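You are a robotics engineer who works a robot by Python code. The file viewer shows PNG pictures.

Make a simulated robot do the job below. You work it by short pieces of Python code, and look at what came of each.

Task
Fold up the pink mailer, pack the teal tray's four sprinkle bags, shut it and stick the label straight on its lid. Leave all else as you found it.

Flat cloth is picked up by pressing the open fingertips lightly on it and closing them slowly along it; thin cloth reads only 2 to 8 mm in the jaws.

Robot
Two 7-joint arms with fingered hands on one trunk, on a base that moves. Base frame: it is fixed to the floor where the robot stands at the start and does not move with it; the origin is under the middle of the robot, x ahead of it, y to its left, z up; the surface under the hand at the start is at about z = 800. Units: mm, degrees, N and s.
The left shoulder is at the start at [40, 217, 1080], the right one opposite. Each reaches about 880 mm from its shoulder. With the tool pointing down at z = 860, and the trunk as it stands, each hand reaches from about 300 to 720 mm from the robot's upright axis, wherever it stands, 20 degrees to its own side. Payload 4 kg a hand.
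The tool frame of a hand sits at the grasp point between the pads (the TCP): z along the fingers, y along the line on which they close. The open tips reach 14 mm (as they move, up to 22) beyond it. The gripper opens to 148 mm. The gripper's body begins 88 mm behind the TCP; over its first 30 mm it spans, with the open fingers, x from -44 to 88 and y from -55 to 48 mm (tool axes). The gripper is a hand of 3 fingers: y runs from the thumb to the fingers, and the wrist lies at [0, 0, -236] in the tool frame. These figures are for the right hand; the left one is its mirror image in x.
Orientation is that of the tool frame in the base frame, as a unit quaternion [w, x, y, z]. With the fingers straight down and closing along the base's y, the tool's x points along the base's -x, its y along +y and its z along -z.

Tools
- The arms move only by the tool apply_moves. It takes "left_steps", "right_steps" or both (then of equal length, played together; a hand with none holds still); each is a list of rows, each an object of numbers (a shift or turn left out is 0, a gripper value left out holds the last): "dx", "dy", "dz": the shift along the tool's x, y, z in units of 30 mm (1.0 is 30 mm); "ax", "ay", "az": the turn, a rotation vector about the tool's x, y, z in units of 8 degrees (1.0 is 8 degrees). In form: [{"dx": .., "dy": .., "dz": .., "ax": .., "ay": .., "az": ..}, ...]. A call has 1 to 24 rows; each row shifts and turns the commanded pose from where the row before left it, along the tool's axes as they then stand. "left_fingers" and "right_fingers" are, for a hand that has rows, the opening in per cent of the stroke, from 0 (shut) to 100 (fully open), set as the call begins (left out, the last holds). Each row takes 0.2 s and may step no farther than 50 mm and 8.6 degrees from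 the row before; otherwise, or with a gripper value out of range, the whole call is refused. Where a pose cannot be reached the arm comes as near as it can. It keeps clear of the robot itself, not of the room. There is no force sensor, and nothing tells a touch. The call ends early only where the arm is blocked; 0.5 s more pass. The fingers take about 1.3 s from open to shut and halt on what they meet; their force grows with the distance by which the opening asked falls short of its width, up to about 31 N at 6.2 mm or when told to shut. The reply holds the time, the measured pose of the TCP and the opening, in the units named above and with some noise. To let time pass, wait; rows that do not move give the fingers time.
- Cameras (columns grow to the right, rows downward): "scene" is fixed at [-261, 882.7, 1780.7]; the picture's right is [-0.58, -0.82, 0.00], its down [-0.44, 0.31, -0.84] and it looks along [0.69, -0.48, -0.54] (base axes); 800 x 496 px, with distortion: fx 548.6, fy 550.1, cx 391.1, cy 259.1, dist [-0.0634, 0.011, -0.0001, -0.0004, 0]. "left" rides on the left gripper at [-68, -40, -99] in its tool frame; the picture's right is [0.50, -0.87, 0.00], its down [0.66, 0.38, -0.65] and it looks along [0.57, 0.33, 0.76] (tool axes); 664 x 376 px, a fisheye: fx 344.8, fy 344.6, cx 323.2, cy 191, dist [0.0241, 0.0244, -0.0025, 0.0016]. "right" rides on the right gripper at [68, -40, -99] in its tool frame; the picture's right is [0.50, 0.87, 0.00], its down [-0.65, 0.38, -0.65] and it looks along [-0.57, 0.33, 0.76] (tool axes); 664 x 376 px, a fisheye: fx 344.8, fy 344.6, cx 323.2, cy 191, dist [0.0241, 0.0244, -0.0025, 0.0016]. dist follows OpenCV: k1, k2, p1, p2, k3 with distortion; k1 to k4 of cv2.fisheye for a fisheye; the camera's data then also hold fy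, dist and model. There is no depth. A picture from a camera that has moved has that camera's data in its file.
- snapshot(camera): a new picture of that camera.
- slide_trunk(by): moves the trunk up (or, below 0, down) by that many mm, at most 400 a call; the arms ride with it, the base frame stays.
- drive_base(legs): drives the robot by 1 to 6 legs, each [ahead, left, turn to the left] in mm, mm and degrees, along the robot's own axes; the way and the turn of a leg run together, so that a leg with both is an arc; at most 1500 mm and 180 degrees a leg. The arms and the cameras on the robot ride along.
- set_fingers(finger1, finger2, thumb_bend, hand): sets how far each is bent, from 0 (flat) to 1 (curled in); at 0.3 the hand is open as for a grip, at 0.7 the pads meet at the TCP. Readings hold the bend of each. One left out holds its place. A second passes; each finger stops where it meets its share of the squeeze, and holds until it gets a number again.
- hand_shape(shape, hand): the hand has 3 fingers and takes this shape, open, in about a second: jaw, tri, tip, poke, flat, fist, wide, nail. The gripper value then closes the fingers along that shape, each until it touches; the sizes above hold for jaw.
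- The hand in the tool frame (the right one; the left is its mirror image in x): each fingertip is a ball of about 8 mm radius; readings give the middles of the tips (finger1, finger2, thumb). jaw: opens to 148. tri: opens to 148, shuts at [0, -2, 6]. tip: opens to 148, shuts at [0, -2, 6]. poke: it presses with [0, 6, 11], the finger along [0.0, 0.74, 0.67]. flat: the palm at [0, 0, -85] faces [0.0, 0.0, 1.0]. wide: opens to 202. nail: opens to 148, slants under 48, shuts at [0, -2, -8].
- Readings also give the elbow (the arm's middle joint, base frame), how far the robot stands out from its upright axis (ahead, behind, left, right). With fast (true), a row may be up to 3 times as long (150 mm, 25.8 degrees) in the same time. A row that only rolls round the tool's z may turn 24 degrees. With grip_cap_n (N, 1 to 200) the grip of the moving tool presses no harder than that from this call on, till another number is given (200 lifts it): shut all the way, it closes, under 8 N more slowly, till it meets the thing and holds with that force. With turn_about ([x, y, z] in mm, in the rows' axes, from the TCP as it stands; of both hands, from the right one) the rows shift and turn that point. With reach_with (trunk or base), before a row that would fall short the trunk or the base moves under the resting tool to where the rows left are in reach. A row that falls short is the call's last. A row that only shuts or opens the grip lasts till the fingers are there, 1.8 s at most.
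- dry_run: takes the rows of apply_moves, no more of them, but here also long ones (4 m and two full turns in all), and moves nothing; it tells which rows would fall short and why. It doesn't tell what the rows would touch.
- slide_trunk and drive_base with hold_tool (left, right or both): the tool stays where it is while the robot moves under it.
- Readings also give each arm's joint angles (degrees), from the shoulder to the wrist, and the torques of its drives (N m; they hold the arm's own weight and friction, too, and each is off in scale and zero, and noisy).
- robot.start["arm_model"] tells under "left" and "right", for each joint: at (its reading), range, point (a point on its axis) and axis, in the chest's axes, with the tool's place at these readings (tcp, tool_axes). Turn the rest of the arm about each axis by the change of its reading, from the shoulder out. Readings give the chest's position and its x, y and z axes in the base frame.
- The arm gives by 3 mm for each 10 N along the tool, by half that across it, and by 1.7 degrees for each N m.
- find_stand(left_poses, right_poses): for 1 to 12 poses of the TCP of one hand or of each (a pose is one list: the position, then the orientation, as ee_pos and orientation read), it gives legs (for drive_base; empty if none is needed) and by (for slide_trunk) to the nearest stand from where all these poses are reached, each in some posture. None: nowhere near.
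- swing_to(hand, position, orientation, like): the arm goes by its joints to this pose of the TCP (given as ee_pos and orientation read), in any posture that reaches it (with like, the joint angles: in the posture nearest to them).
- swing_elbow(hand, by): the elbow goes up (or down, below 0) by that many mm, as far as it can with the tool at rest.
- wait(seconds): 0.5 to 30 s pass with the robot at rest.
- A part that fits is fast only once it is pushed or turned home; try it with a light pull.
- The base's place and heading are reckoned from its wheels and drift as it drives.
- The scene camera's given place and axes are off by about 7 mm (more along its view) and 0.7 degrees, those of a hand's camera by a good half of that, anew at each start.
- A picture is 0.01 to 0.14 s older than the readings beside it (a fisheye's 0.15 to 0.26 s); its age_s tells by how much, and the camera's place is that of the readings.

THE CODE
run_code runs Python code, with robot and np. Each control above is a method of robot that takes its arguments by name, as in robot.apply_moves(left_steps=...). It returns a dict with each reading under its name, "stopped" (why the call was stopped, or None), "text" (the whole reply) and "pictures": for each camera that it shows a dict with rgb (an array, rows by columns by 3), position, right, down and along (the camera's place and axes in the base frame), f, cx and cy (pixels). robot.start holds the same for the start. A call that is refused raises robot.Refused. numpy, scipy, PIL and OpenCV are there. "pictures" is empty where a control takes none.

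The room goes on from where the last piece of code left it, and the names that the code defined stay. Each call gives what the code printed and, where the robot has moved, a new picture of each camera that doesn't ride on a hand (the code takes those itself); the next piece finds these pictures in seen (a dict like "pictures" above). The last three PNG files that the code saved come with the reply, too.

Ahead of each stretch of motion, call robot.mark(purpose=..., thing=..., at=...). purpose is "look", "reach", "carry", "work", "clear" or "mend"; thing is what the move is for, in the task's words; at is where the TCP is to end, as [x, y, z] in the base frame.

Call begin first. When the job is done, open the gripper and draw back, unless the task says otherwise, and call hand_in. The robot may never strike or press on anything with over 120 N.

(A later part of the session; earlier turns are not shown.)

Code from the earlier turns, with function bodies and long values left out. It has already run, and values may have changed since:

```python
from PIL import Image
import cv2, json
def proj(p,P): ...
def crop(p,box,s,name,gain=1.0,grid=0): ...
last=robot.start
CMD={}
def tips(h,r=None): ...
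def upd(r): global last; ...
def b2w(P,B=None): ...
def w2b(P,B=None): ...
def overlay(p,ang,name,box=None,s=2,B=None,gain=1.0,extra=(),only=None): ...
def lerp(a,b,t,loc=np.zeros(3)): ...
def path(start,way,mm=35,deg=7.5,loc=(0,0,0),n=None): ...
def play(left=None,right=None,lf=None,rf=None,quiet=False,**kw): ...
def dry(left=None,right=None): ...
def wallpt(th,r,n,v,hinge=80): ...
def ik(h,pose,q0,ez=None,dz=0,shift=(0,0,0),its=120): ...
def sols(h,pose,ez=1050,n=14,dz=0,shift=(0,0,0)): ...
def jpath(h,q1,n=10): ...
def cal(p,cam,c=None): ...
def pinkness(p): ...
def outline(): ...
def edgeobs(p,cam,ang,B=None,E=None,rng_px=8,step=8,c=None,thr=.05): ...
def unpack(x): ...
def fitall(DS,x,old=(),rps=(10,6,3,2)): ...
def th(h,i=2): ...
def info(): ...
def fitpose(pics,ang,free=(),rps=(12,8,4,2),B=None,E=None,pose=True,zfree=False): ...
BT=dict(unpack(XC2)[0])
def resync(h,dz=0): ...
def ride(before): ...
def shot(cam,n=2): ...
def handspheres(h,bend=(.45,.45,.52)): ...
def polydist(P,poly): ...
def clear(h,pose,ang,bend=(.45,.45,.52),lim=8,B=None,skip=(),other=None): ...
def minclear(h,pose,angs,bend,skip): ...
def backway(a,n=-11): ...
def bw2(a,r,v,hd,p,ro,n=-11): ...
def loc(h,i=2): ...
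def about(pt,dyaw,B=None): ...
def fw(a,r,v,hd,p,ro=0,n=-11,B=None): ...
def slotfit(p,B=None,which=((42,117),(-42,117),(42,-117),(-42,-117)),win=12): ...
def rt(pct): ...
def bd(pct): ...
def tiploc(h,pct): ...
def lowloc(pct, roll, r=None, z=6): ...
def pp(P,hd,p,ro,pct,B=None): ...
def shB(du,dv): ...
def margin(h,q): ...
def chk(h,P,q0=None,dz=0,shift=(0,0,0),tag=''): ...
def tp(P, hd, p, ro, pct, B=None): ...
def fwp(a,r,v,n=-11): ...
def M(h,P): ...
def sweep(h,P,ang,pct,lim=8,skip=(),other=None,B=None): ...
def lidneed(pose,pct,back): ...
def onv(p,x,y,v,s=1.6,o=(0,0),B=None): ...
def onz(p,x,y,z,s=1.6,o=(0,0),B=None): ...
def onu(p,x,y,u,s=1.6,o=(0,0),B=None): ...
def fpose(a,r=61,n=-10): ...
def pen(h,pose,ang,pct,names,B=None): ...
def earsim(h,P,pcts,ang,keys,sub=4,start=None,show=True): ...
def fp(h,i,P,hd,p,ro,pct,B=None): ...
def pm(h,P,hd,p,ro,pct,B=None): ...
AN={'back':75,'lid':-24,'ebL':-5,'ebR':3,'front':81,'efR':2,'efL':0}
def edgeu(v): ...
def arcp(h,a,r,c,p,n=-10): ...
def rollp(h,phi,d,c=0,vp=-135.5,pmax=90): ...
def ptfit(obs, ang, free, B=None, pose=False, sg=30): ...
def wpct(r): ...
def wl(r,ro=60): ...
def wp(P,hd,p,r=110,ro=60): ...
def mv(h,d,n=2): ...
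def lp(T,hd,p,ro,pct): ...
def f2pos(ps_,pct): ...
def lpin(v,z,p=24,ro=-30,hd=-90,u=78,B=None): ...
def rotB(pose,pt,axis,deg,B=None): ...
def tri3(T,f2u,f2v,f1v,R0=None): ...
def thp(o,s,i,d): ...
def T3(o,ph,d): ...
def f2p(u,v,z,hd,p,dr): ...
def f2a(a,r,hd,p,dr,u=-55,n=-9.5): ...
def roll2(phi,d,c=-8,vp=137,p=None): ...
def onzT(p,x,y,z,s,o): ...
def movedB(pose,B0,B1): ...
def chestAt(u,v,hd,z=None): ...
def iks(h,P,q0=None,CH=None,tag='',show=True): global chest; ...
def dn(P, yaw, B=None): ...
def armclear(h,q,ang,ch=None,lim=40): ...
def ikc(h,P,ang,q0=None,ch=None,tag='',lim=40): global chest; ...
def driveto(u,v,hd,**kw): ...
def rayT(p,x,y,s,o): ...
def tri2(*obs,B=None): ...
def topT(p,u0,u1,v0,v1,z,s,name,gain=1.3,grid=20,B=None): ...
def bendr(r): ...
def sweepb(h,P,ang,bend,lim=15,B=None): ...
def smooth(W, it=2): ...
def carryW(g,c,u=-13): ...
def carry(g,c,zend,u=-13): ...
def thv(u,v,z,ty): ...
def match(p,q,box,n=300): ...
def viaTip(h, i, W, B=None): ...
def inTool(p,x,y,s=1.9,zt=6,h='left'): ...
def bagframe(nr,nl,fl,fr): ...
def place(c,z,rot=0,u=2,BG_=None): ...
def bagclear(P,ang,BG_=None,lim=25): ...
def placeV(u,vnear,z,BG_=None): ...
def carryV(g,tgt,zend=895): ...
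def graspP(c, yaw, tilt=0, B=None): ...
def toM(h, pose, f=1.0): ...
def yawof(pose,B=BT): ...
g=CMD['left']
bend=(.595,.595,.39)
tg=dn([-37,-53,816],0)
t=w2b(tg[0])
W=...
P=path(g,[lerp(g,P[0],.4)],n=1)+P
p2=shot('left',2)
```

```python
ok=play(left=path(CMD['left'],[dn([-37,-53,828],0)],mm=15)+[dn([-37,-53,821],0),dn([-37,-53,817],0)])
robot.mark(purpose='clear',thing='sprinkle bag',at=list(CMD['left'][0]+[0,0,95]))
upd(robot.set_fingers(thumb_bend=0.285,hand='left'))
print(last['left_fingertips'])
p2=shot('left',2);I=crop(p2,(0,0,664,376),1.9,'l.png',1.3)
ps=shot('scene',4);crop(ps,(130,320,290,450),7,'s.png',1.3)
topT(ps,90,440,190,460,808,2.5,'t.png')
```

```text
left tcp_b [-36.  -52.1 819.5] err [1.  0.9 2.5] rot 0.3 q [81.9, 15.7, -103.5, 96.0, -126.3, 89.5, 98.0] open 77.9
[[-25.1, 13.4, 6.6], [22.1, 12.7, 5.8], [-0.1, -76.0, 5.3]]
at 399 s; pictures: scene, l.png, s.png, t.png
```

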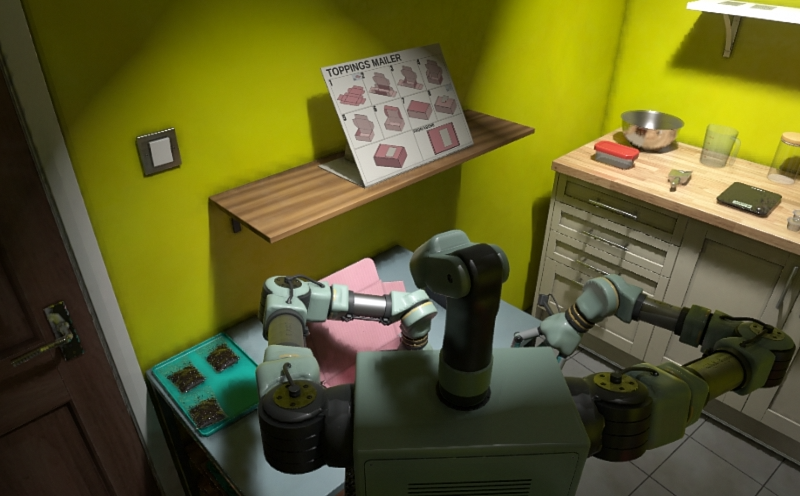

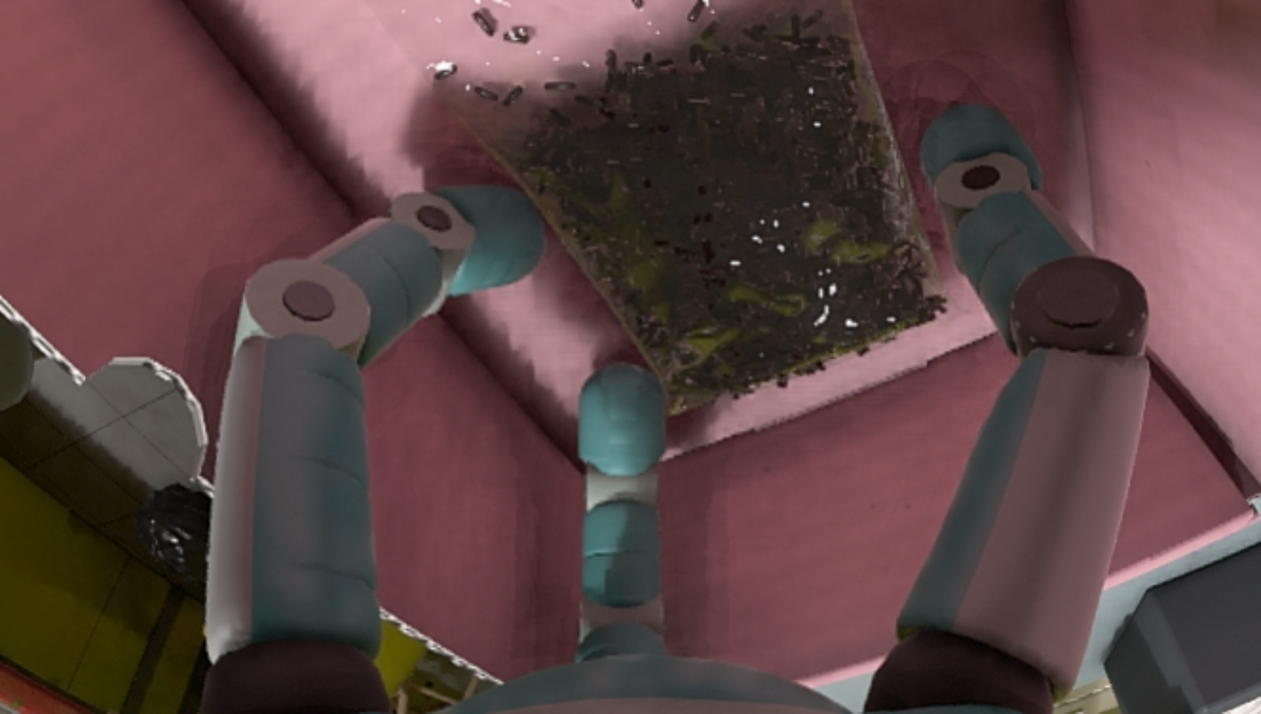

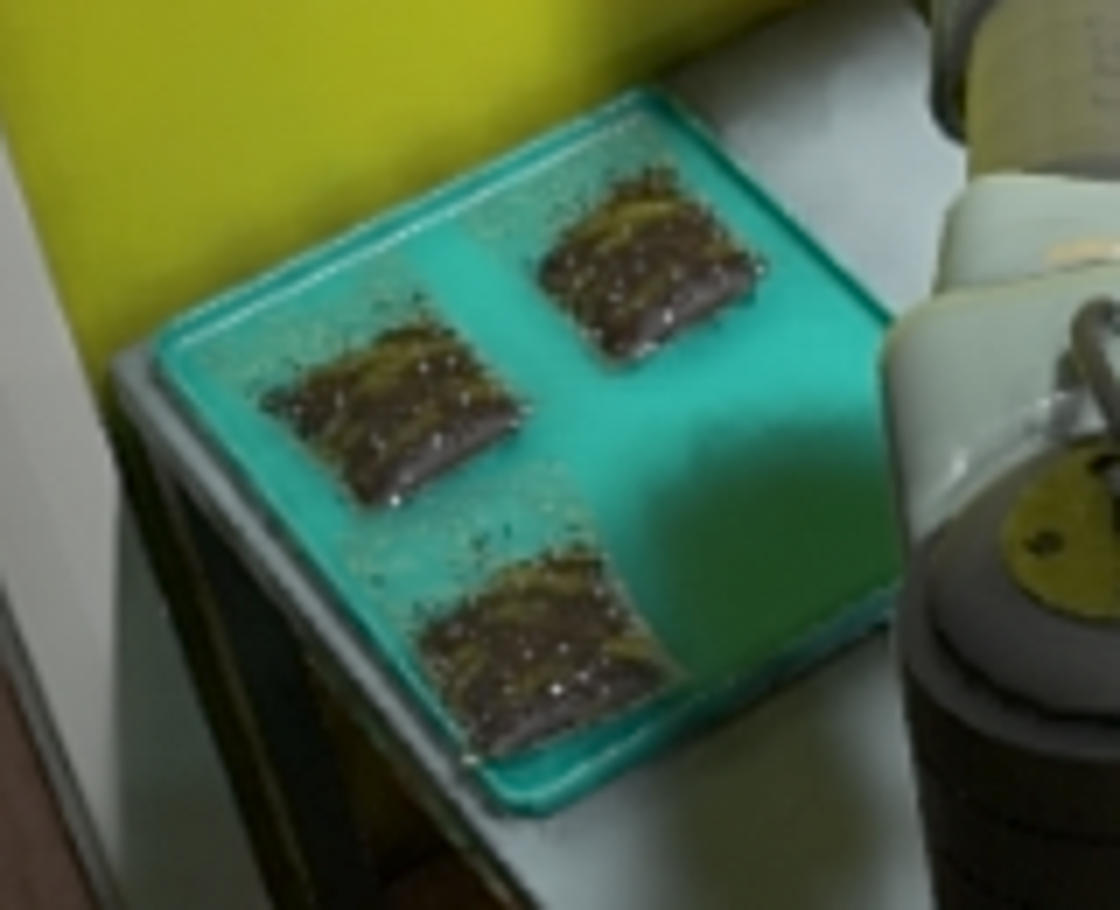

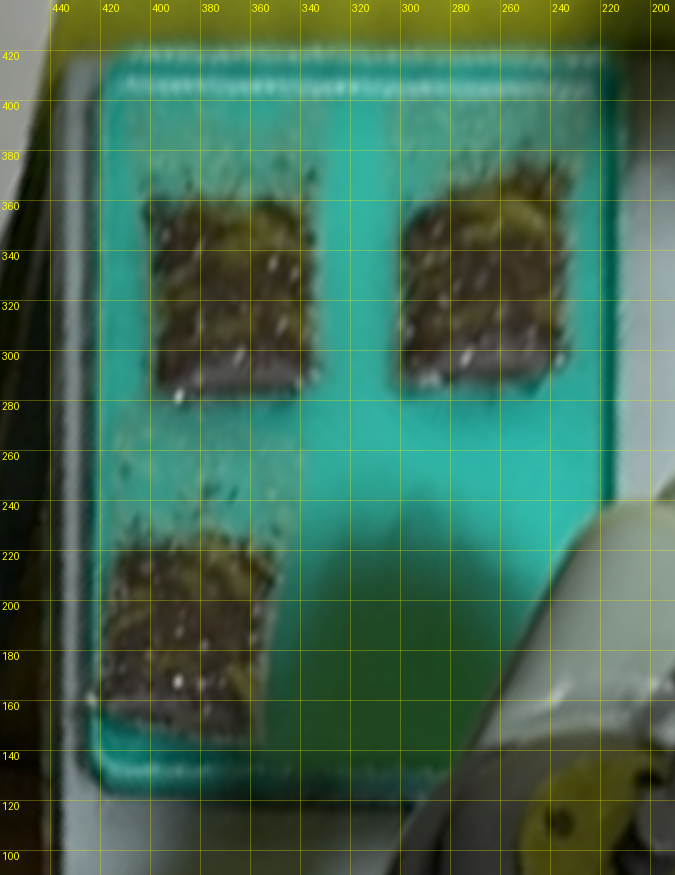

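```python
upd(robot.wait(seconds=0.5));print(last['left_fingertips'],last['left_bend'],last['time_s'])
p2=shot('left',2);I=crop(p2,(0,0,664,376),1.9,'l.png',1.3)
```

```text
[[-25.1, 13.4, 6.6], [22.1, 12.7, 5.8], [-0.1, -76.0, 5.3]] [0.59, 0.61, 0.36] 399.9
at 400 s; pictures: scene, l.png
```

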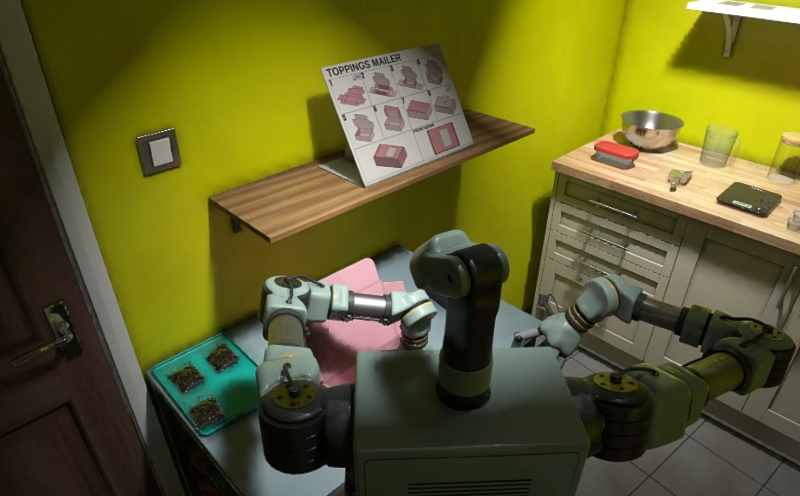

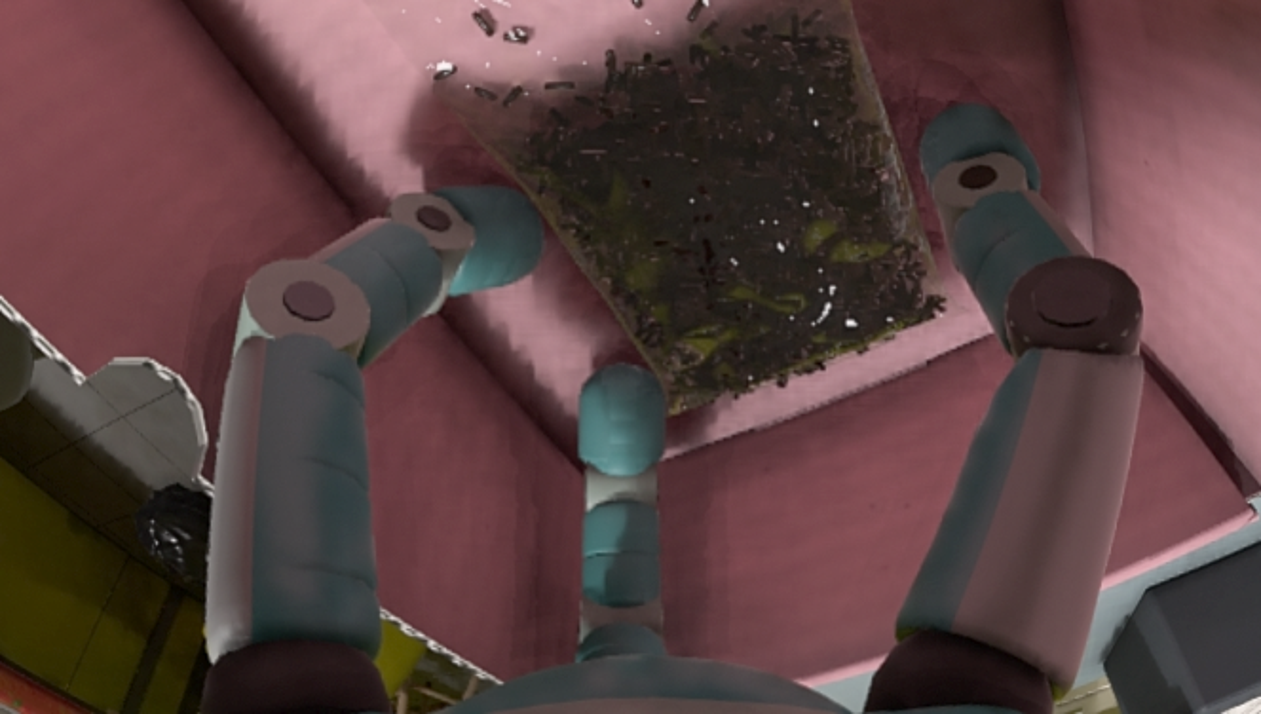

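```python
play(left=mv('left',[-1,0,7],n=3))
print(last['left_fingertips'],last['left_bend'],last['time_s'])
p2=shot('left',2);I=crop(p2,(0,0,664,376),1.9,'l.png',1.3)
```

```text
left tcp_b [-37.7 -51.9 826.9] err [0.3 1.1 2.9] rot 0.1 q [82.5, 15.7, -103.2, 96.7, -126.0, 90.1, 98.2] open 77.6
[[-25.1, 13.4, 6.6], [22.1, 12.7, 5.8], [-0.1, -76.0, 5.3]] [0.59, 0.61, 0.36] 401.0
at 401 s; pictures: scene, l.png
```

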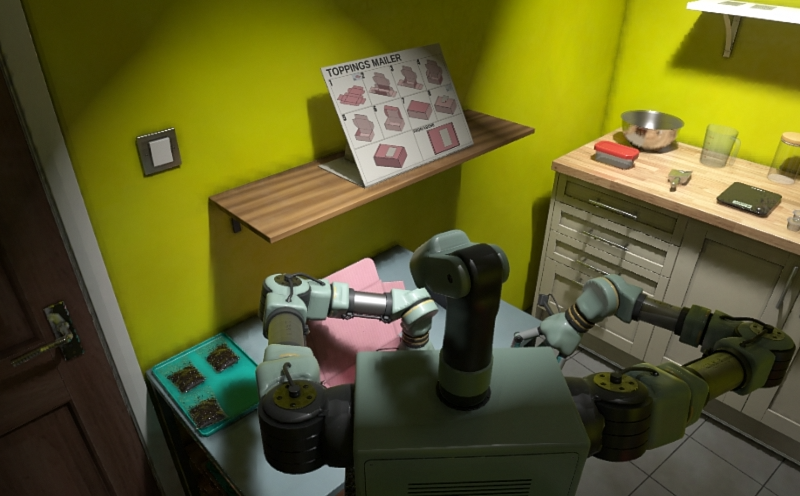

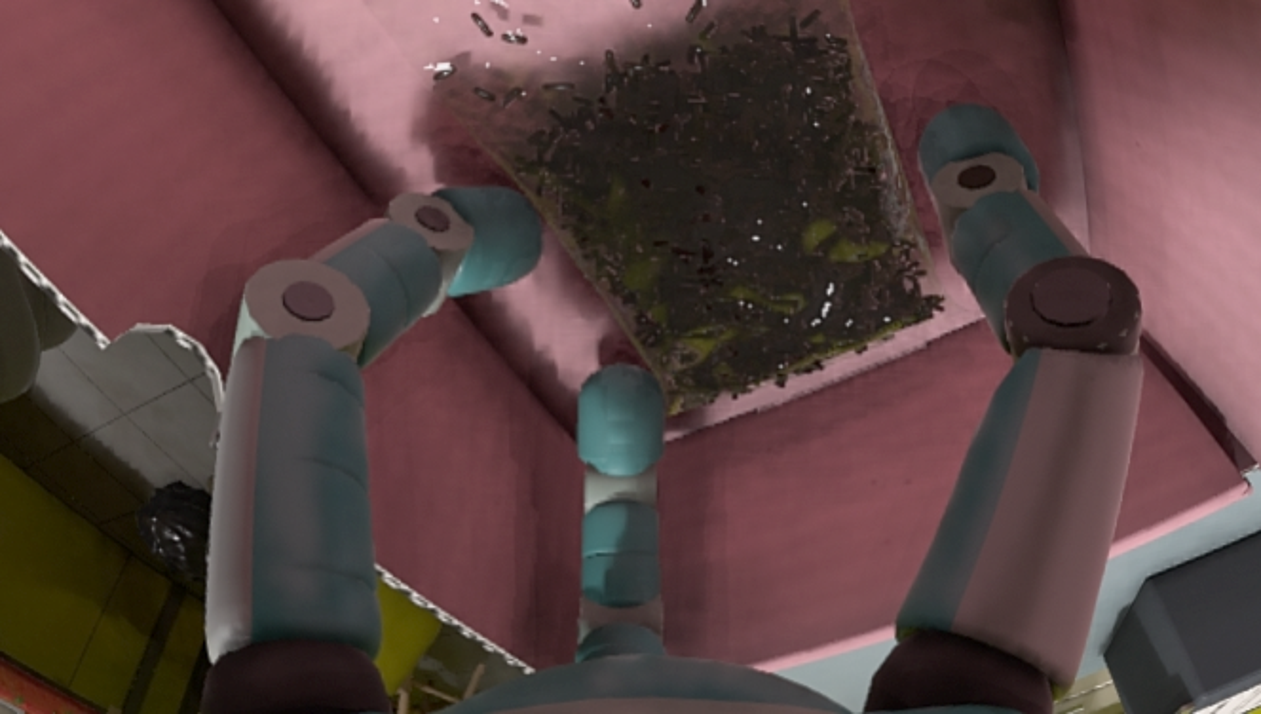

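```python
play(left=mv('left',[1,0,-5],n=2),quiet=True)
r=upd(robot.set_fingers(thumb_bend=0.22,hand='left'));print(r['text'][:600])
p2=shot('left',2);I=crop(p2,(0,0,664,376),1.9,'l.png',1.3)
```

```text
time_s: 403.2
left_ee_pos: [470.3, 295.7, 821.6]
left_orientation: [0.0, 0.758, -0.652, 0.001]
left_opening: 86.0
left_shape: fingers
left_bend: [0.59, 0.61, 0.33]
left_fingertips: [[-24.6, 11.0, 6.6], [23.2, 10.6, 5.6], [0.2, -86.1, 3.2]]
left_joint angles: [82.1, 15.7, -103.4, 96.3, -126.3, 89.8, 98.2]
left_joint torques: [17.52, 0.08, 6.48, 0.39, -0.1, -0.09, -0.01]
left_elbow: [556.6, 553.8, 1136.3]
right_ee_pos: [299.8, 115.3, 934.9]
right_orientation: [-0.28, 0.893, -0.337, 0.105]
right_opening: 62.8
right_shape: jaw
right_bend: [0.53, 0.53, 0.53]
right_fingertips: [[33.9, 19.5, 5.8], [-
at 403 s; pictures: scene, l.png
```

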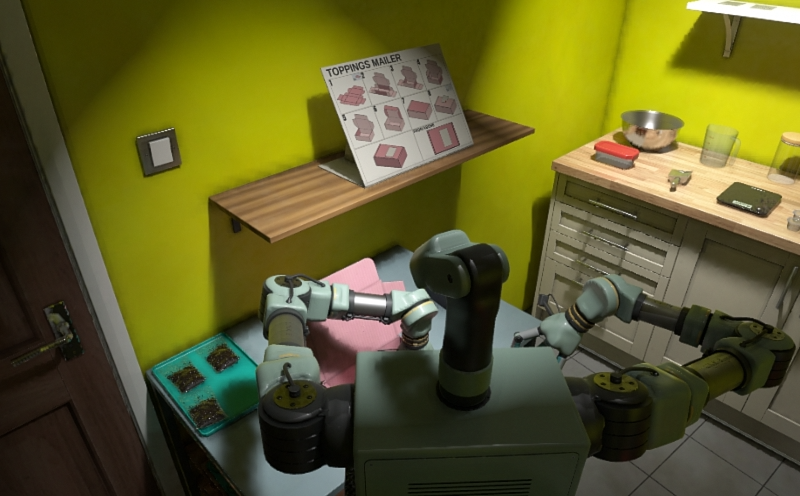

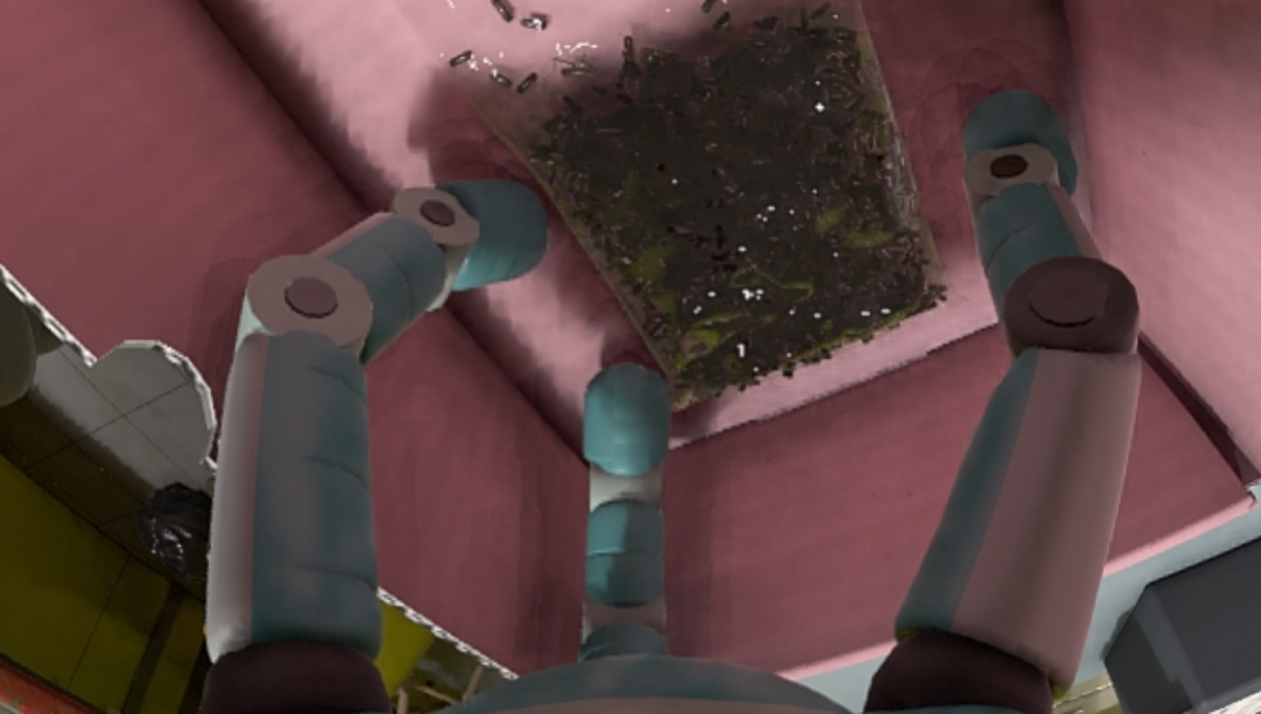

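```python
g=CMD['left'];t=w2b(g[0]);bend=(.595,.595,.25)
hov=dn([196,419,865],-98,BT)
W=[g,dn([t[0],t[1],880],0),dn([t[0],t[1]+10,915],0),dn([t[0]-3,60,918],-8),dn([-72,238,918],-25,BT),dn([-10,362,912],-55,BT),dn([110,410,900],-85,BT),dn([190,419,890],-98,BT),hov]
P=path(g,smooth(W)[1:],mm=32,deg=7);print(len(P))
q=ikc('left',P,AN)
print({k:v for k,v in sweepb('left',P,AN,bend,lim=22).items() if 'floor' not in k and 'table' not in k and v[1]>1})
```

```text
22
 left 22 worst 0.0 marg 2 q4 92..142 [  75.   80.  -89.   92. -120.   91.  -70.] elb [  77.  573. 1168.] {}
{'th2~wL': (13, 10), 'thT~wL': (11, 10)}
at 403 s; pictures: none, as the robot has not moved
```

```python
W=[g,dn([t[0]-1,t[1],880],0),dn([t[0],t[1]+10,915],0),dn([t[0]-3,60,916],-5),dn([-80,245,908],-22,BT),dn([-25,375,898],-55,BT),dn([100,415,892],-85,BT),dn([188,419,886],-98,BT),hov]
P=path(g,smooth(W)[1:],mm=32,deg=7);print(len(P))
q=ikc('left',P,AN)
cl={k:v for k,v in sweepb('left',P,AN,bend,lim=25).items() if 'floor' not in k and 'table' not in k and v[1]>1};print(cl)
```

```text
23
 left 23 worst 13.9 marg 1 q4 92..143 [  73.   80.  -87.   92. -121.   92.  -70.] elb [  77.  573. 1166.] {}
{'f2T~oL': (22, 8), 'f2T~sL': (22, 8), 'f2T~iL': (24, 8), 'th2~wL': (20, 10), 'thT~wL': (19, 10)}
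at 403 s; pictures: none, as the robot has not moved
```

```python
W=[g,dn([t[0]-1,t[1],880],0),dn([t[0],t[1]+10,915],0),dn([t[0]-3,60,916],-3),dn([-72,242,906],-12,BT),dn([-8,372,896],-45,BT),dn([105,415,892],-82,BT),dn([188,419,886],-98,BT),hov]
P=path(g,smooth(W)[1:],mm=32,deg=7);print(len(P))
q=ikc('left',P,AN)
cl={k:v for k,v in sweepb('left',P,AN,bend,lim=25).items() if 'floor' not in k and 'table' not in k and v[1]>1};print(cl)
if min([v[0] for v in cl.values()]+[99])>=15:
    robot.mark(purpose='reach',thing='second sprinkle bag',at=list(hov[0]))
    play(left=P);print(last['left_fingertips'],last['left_bend'],last['left_elbow'])
    p2=shot('left',3);I=crop(p2,(0,0,664,376),1.9,'l.png',1.3);topT(p2,110,330,300,460,812,4,'t.png')
```

```text
24
 left 24 worst 0.0 marg 2 q4 92..142 [  73.   80.  -87.   92. -121.   92.  -70.] elb [  77.  573. 1166.] {}
{'f2T~efL': (25, 8), 'th2~wL': (13, 9), 'thT~wL': (11, 9), 'f2T~oL': (21, 8), 'f2T~sL': (21, 8), 'f2T~iL': (21, 8), 'th1~wL': (22, 10)}
at 403 s; pictures: none, as the robot has not moved
```

```python
SH=w2b(np.array(last['chest position'])+np.array(last['chest axes']).T@np.array([33,217,0]),BT);print(SH)
best=[]
for v in (170,200,230,260,290,320,350):
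    row=[]
    for yaw in (20,0,-20,-40,-60,-80,-120,-150,-180):
        u=SH[0]+np.sqrt(max(288**2-(v-SH[1])**2,0));u=max(u,-100)
        c=sweepb('left',[dn([u,v,903],yaw,BT)],AN,bend,lim=60);row.append(min([x[0] for k,x in c.items() if 'wL' in k or 'lid' in k or 'tuck' in k]+[60]))
    print(v,round(u),row)
```

```text
[-289.1  424.  1189. ]
170 -100 [37, 31, 36, 51, 60, 60, 60, 60, 60]
200 -100 [46, 32, 36, 51, 60, 60, 60, 60, 60]
230 -76 [45, 21, 14, 29, 39, 43, 56, 60, 60]
260 -52 [53, 28, 9, 7, 29, 21, 45, 41, 56]
290 -34 [60, 52, 26, 10, 15, 22, 39, 39, 45]
320 -21 [60, 60, 56, 32, 24, 37, 30, 59, 51]
350 -11 [60, 60, 60, 60, 45, 49, 42, 60, 60]
at 403 s; pictures: none, as the robot has not moved
```

```python
W=[g,dn([t[0]-1,t[1],880],0),dn([t[0],t[1]+10,915],0),dn([t[0]-3,60,916],2),dn([-76,232,910],6,BT),dn([-28,305,902],-6,BT),dn([5,372,898],-42,BT),dn([105,415,892],-80,BT),dn([188,419,886],-98,BT),hov]
P=path(g,smooth(W)[1:],mm=32,deg=7.5);print(len(P))
q=ikc('left',P,AN)
cl={k:v for k,v in sweepb('left',P,AN,bend,lim=25).items() if 'floor' not in k and 'table' not in k and v[1]>1};print(cl)
if min([v[0] for v in cl.values()]+[99])>=15:
    robot.mark(purpose='reach',thing='second sprinkle bag',at=list(hov[0]))
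    play(left=P);print(last['left_fingertips'],last['left_bend'],last['left_elbow'])
    p2=shot('left',3);I=crop(p2,(0,0,664,376),1.9,'l.png',1.3);topT(p2,110,330,300,460,812,4,'t.png')
```

```text
26
 left 26 worst 0.0 marg 4 q4 92..140 [  73.   80.  -87.   92. -121.   92.  -70.] elb [  77.  573. 1166.] {}
{'th2~wL': (19, 9), 'thT~wL': (19, 8), 'f2T~oL': (23, 8), 'f2T~sL': (23, 8), 'f2T~iL': (23, 8)}
left tcp_b [254.  370.7 866.6] err [-3.8  0.7  1.6] rot 0.3 q [95.8, 79.9, -113.2, 94.6, -115.3, 86.0, -66.4] open 94.4
[[-24.6, 11.0, 6.6], [23.2, 10.6, 5.6], [0.4, -94.6, -0.4]] [0.59, 0.61, 0.3] [492.3, 933.8, 1191.6]
at 411 s; pictures: scene, l.png, t.png
```

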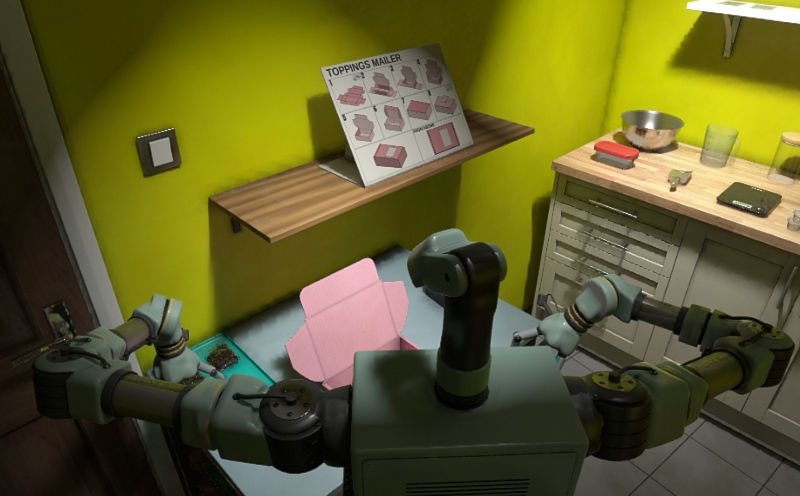

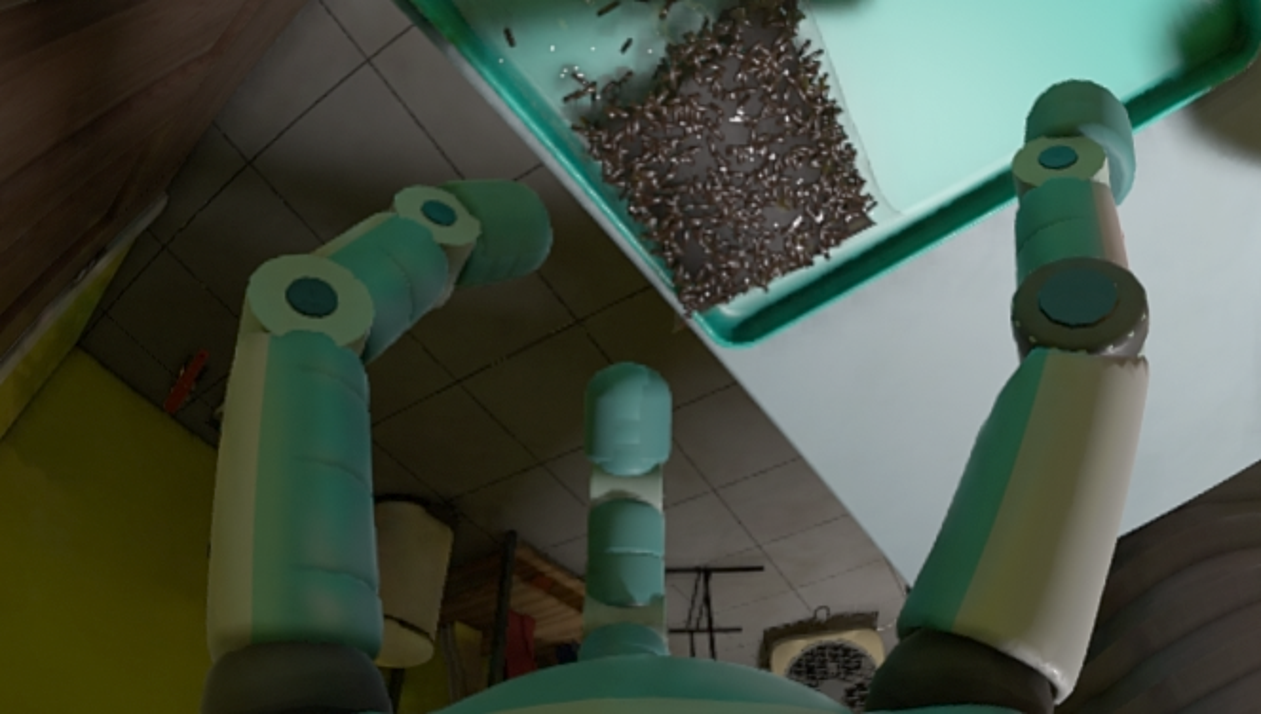

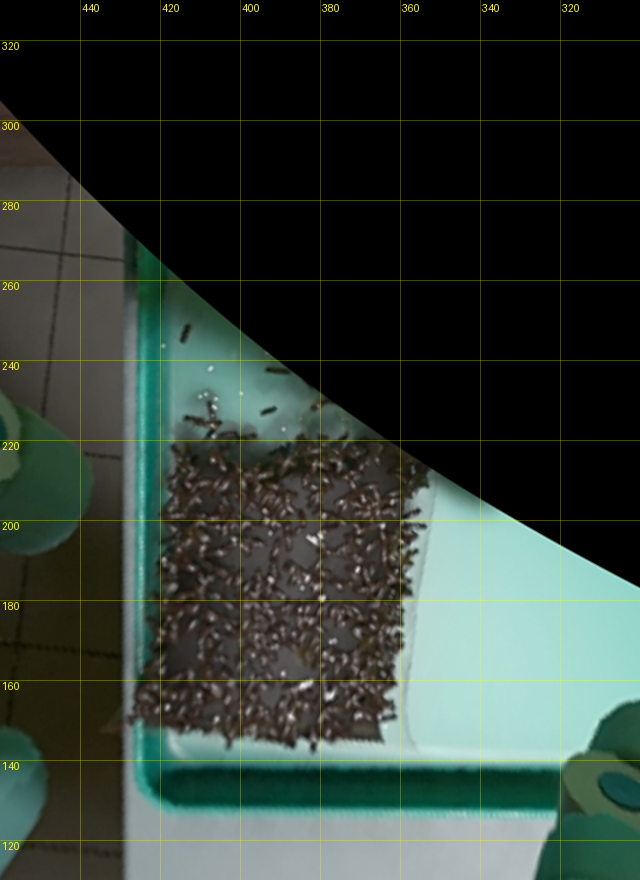

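```python
def M_(P,yaw,B=None): return toM('left',dn(P,yaw,B or BT))
a=M_([187,429,828.5],-97);b=M_([184,380,828.5],-96)
robot.mark(purpose='work',thing='second sprinkle bag',at=list(b[0]))
P=path(CMD['left'],[M_([188,429,842],-97),a],mm=14)+path(a,[b],mm=7)
play(left=P);print(w2b(tips('left'),BT).round(1))
p3=shot('left',3);I=crop(p3,(0,0,664,376),1.9,'l.png',1.3);topT(p3,110,260,290,450,812,5,'t.png')
```

```text
left tcp_b [249.6 330.5 828.6] err [-0.2  0.2  1.7] rot 0.3 q [88.8, 73.7, -112.5, 93.3, -113.8, 78.1, -56.5] open 96.0
[[214.7 386.7 822.7]
 [165.8 392.6 823. ]
 [176.6 282.6 829.7]]
at 413 s; pictures: scene, l.png, t.png
```

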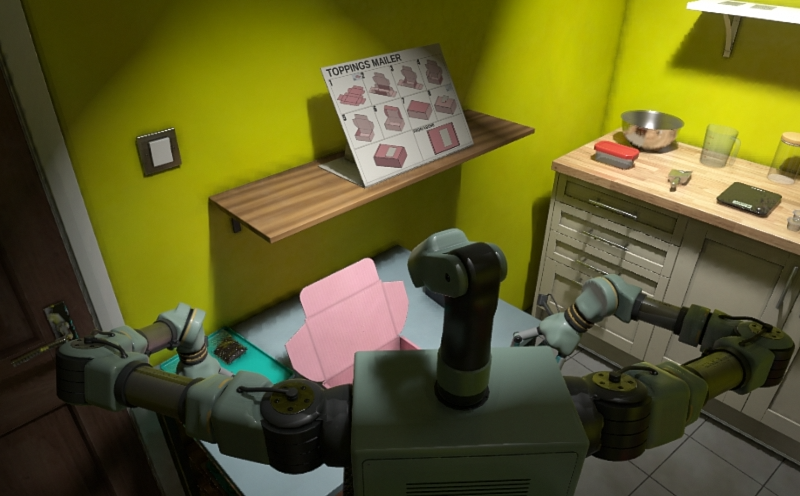

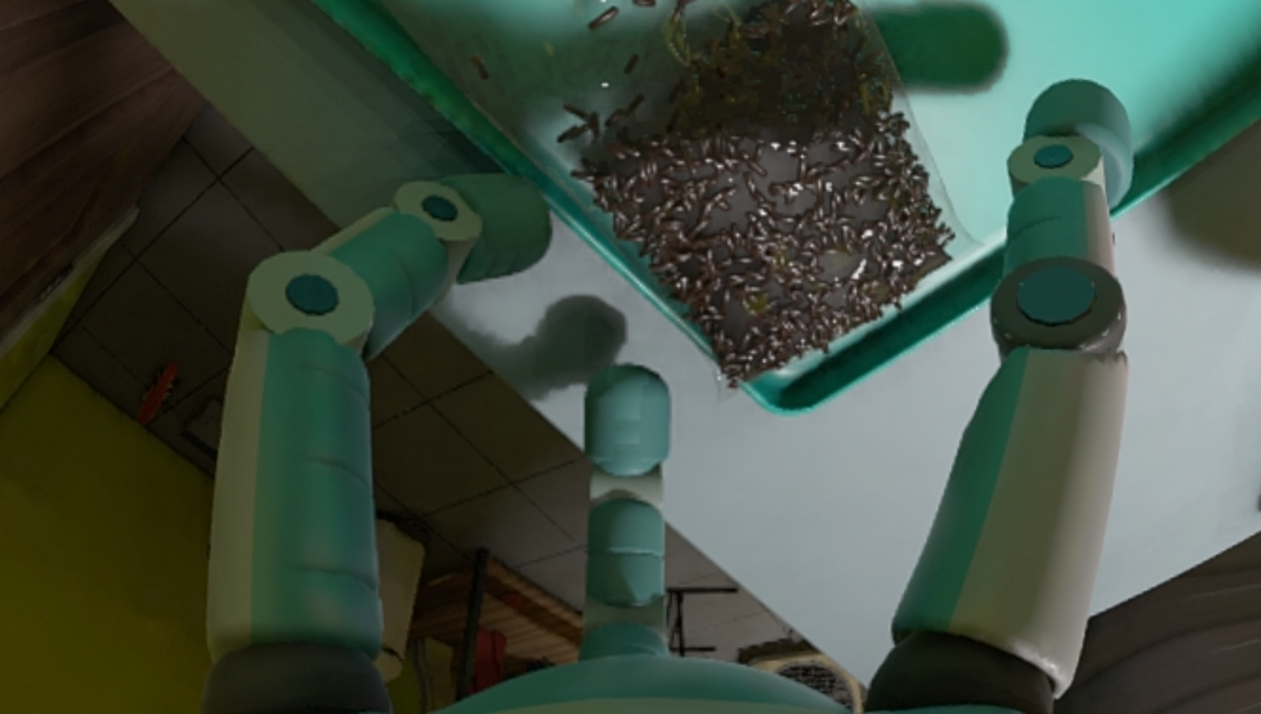

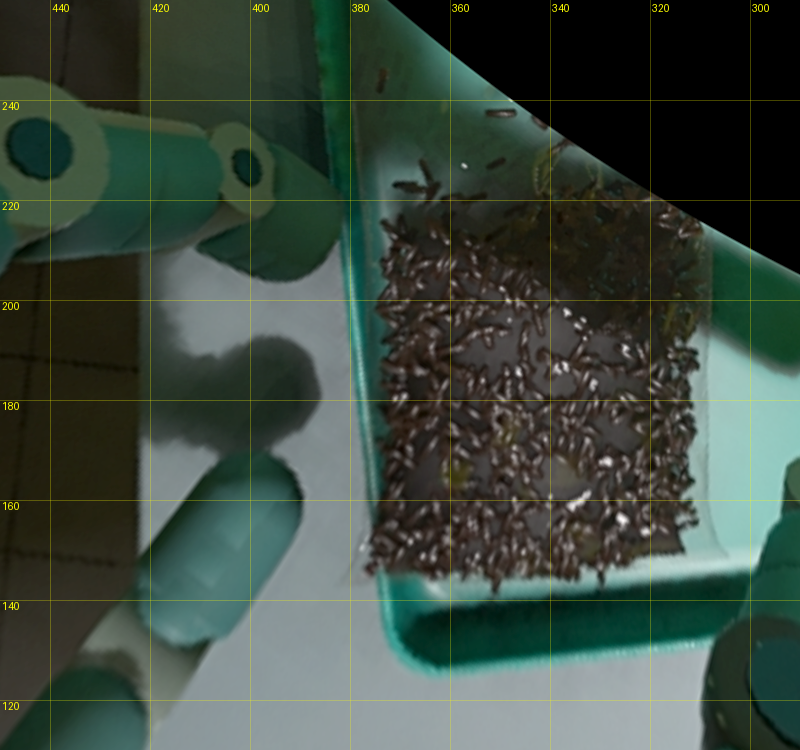

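```python
a=M_([184.5,380,836],-94);b=M_([185,358,835.5],-90)
robot.mark(purpose='mend',thing='second sprinkle bag',at=list(b[0]))
P=path(CMD['left'],[a],n=2)+path(a,[b],mm=5.5)
play(left=P);print(w2b(tips('left'),BT).round(1))
p4=shot('left',3);I=crop(p4,(0,0,664,376),1.9,'l.png',1.3);topT(p4,110,260,270,430,816,5,'t.png')
```

```text
left tcp_b [246.4 309.1 835.3] err [-0.8  0.2  1.5] rot 0.3 q [89.0, 71.4, -111.3, 93.7, -114.4, 80.0, -48.6] open 94.2
[[211.5 367.4 827.5]
 [161.2 368.7 829.8]
 [183.7 260.5 836.4]]
at 415 s; pictures: scene, l.png, t.png
```

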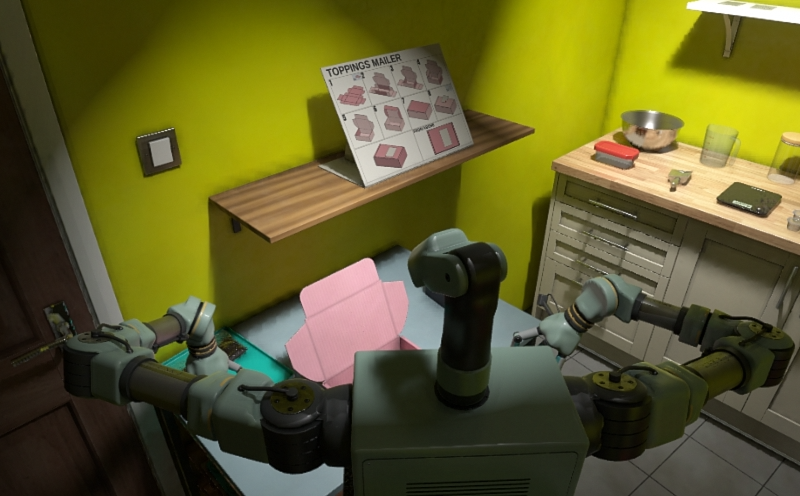

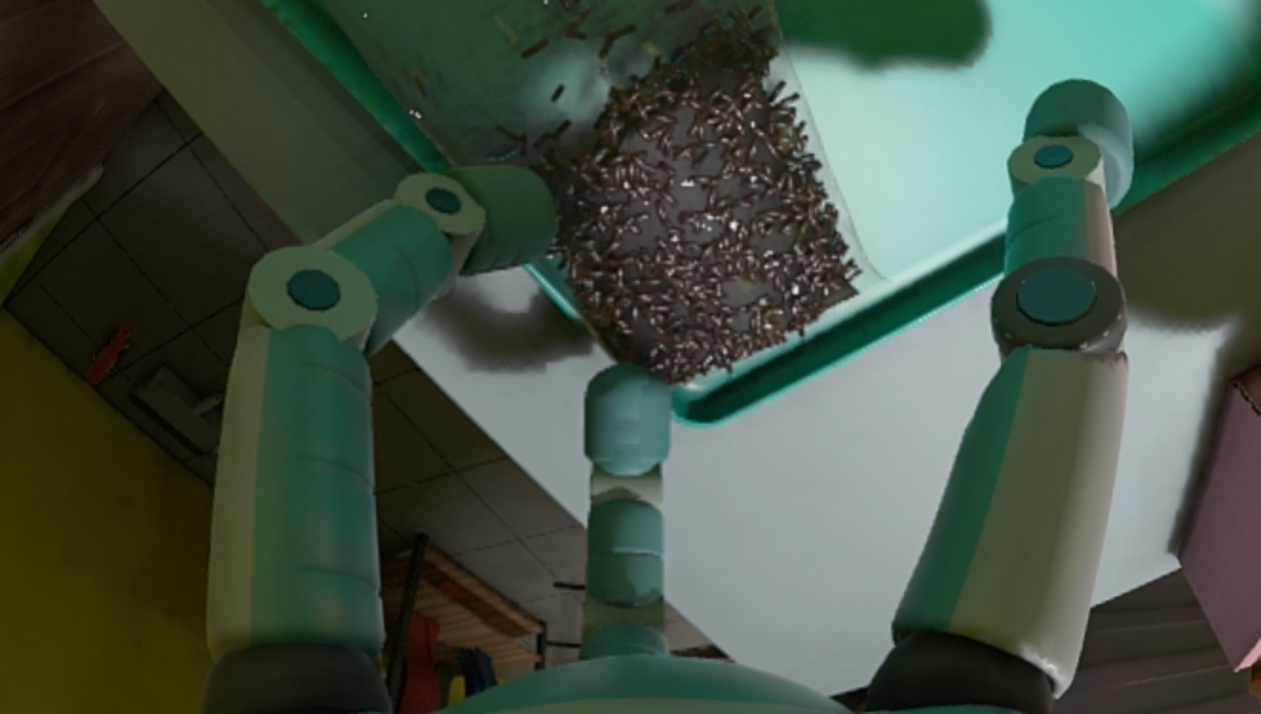

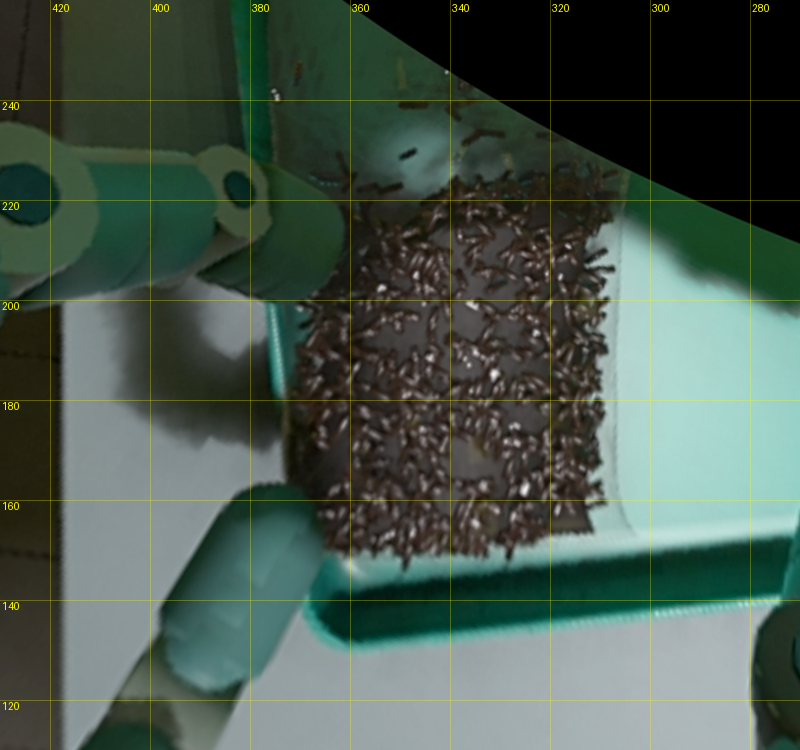

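```python
def patch(p,u,v,z,h=7,st=.4,du=0,dv=0):
    U,V=np.meshgrid(np.arange(u-h,u+h,st),np.arange(v-h,v+h,st),indexing='ij')
    W=b2w(np.c_[U.ravel()+du,V.ravel()+dv,np.full(U.size,z)],BT);uv=proj(p,W).astype(np.float32)
    g=cv2.cvtColor(p['rgb'],cv2.COLOR_RGB2GRAY).astype(np.float32)
    return cv2.remap(g,uv[:,0].reshape(U.shape),uv[:,1].reshape(U.shape),cv2.INTER_CUBIC)
def ncc(a,b):
    a=a-a.mean();b=b-b.mean();return float((a*b).sum()/np.sqrt((a*a).sum()*(b*b).sum()+1e-9))
def depth(pa,pb,u,v,h=7,zs=np.arange(790,850,1.)):
    best=(-1,)
    for z in zs:
        A=patch(pa,u,v,z,h)
        for du in (-1,-.5,0,.5,1):
            c=ncc(A,patch(pb,u,v,z,h,du=du))
            if c>best[0]:best=(round(c,2),z,du)
    return best
print(w2b(p3['position'],BT),w2b(p4['position'],BT))
for u in (158,170,185,200,212):
    print(u,[depth(p3,p4,u,v) for v in (360,350,340,330,318)])
print('table edge',depth(p3,p4,100,420,12),'corner',depth(p3,p4,135,365,9))
```

```text
[255.2 335.1 934. ] [257.6 320.1 940.7]
158 [(0.73, np.float64(840.0), 1), (0.96, np.float64(841.0), -0.5), (1.0, np.float64(838.0), -1), (1.0, np.float64(838.0), -1), (0.97, np.float64(831.0), -0.5)]
170 [(0.79, np.float64(804.0), 1), (0.78, np.float64(805.0), 1), (0.97, np.float64(849.0), -1), (0.98, np.float64(849.0), -1), (0.94, np.float64(842.0), -1)]
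185 [(0.82, np.float64(803.0), 1), (0.63, np.float64(802.0), 1), (0.47, np.float64(804.0), 1), (0.39, np.float64(801.0), 1), (0.56, np.float64(848.0), -1)]
200 [(0.44, np.float64(803.0), 1), (0.49, np.float64(802.0), 1), (0.41, np.float64(804.0), -0.5), (0.43, np.float64(804.0), -1), (0.36, np.float64(846.0), -1)]
212 [(0.43, np.float64(790.0), 1), (0.7, np.float64(790.0), 1), (0.48, np.float64(790.0), 1), (0.28, np.float64(831.0), 1), (0.31, np.float64(829.0), -1)]
table edge (0.32, np.float64(831.0), 1) corner (0.92, np.float64(817.0), 1)
at 415 s; pictures: none, as the robot has not moved
```

```python
A=topT(p3,120,260,280,420,820,4.5,None);B_=topT(p4,120,260,280,420,820,4.5,None)
I=Image.new('RGB',(A.width*2,A.height));I.paste(A,(0,0));I.paste(B_,(A.width,0));I.save('t.png')
def flow(pa,pb,u,v,z,h=8,R=12):
    st=.4;A=patch(pa,u,v,z,h,st);B=patch(pb,u,v,z,h+R,st);m=cv2.matchTemplate(B,A,cv2.TM_CCOEFF_NORMED);i,j=np.unravel_index(m.argmax(),m.shape)
    return round(float(m.max()),2),round(i*st-R,1),round(j*st-R,1)
for u in (158,170,185,200,212):
    print(u,[flow(p3,p4,u,v,820) for v in (362,350,340,330,318)])
print('corner',flow(p3,p4,135,362,820),'lip',flow(p3,p4,228,352,820))
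```

```text
158 [(0.81, np.float64(0.8), np.float64(-2.0)), (0.85, np.float64(0.8), np.float64(-1.6)), (0.82, np.float64(0.8), np.float64(-2.0)), (0.75, np.float64(0.8), np.float64(-2.0)), (0.94, np.float64(0.8), np.float64(-2.8))]
170 [(0.73, np.float64(0.8), np.float64(-1.6)), (0.79, np.float64(0.8), np.float64(-1.6)), (0.58, np.float64(0.8), np.float64(-1.6)), (0.42, np.float64(0.8), np.float64(-2.0)), (0.9, np.float64(0.8), np.float64(-2.8))]
185 [(0.74, np.float64(0.8), np.float64(-2.0)), (0.7, np.float64(0.8), np.float64(-1.6)), (0.5, np.float64(0.8), np.float64(-1.6)), (0.53, np.float64(0.8), np.float64(-2.0)), (0.92, np.float64(0.8), np.float64(-2.8))]
200 [(0.55, np.float64(0.8), np.float64(-2.0)), (0.56, np.float64(0.8), np.float64(-2.0)), (0.4, np.float64(0.8), np.float64(-2.0)), (0.31, np.float64(0.8), np.float64(-2.4)), (0.61, np.float64(0.8), np.float64(-2.8))]
212 [(0.25, np.float64(12.0), np.float64(6.0)), (0.39, np.float64(0.8), np.float64(-2.0)), (0.39, np.float64(0.8), np.float64(-2.0)), (0.24, np.float64(-5.2), np.float64(3.6)), (0.48, np.float64(-6.4), np.float64(-6.0))]
corner (1.0, np.float64(0.4), np.float64(-2.4)) lip (0.47, np.float64(-6.8), np.float64(8.0))
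at 415 s; pictures: t.png
```

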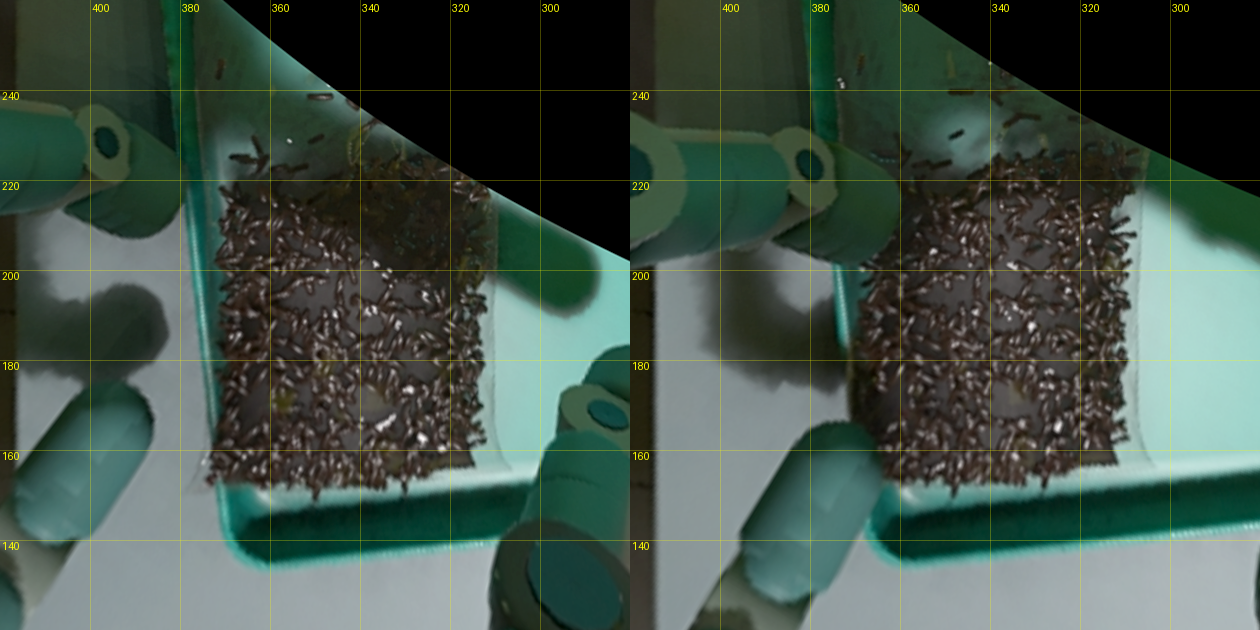

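```python
a=M_([185,351,831.5],-90);b=M_([185,339,830],-90)
robot.mark(purpose='work',thing='second sprinkle bag',at=list(b[0]))
P=path(CMD['left'],[a,b],mm=4.5)
play(left=P);print(w2b(tips('left'),BT).round(1))
p5=shot('left',3);I=crop(p5,(0,0,664,376),1.9,'l.png',1.3);topT(p5,110,260,250,410,816,5,'t.png')
```

```text
left tcp_b [247.8 290.2 830.9] err [-0.1  0.4  2.4] rot 0.3 q [89.7, 68.5, -113.2, 92.4, -113.1, 78.4, -46.5] open 93.7
[[212.4 346.6 823.8]
 [163.9 350.2 826.7]
 [185.1 241.7 832. ]]
at 417 s; pictures: scene, l.png, t.png
```

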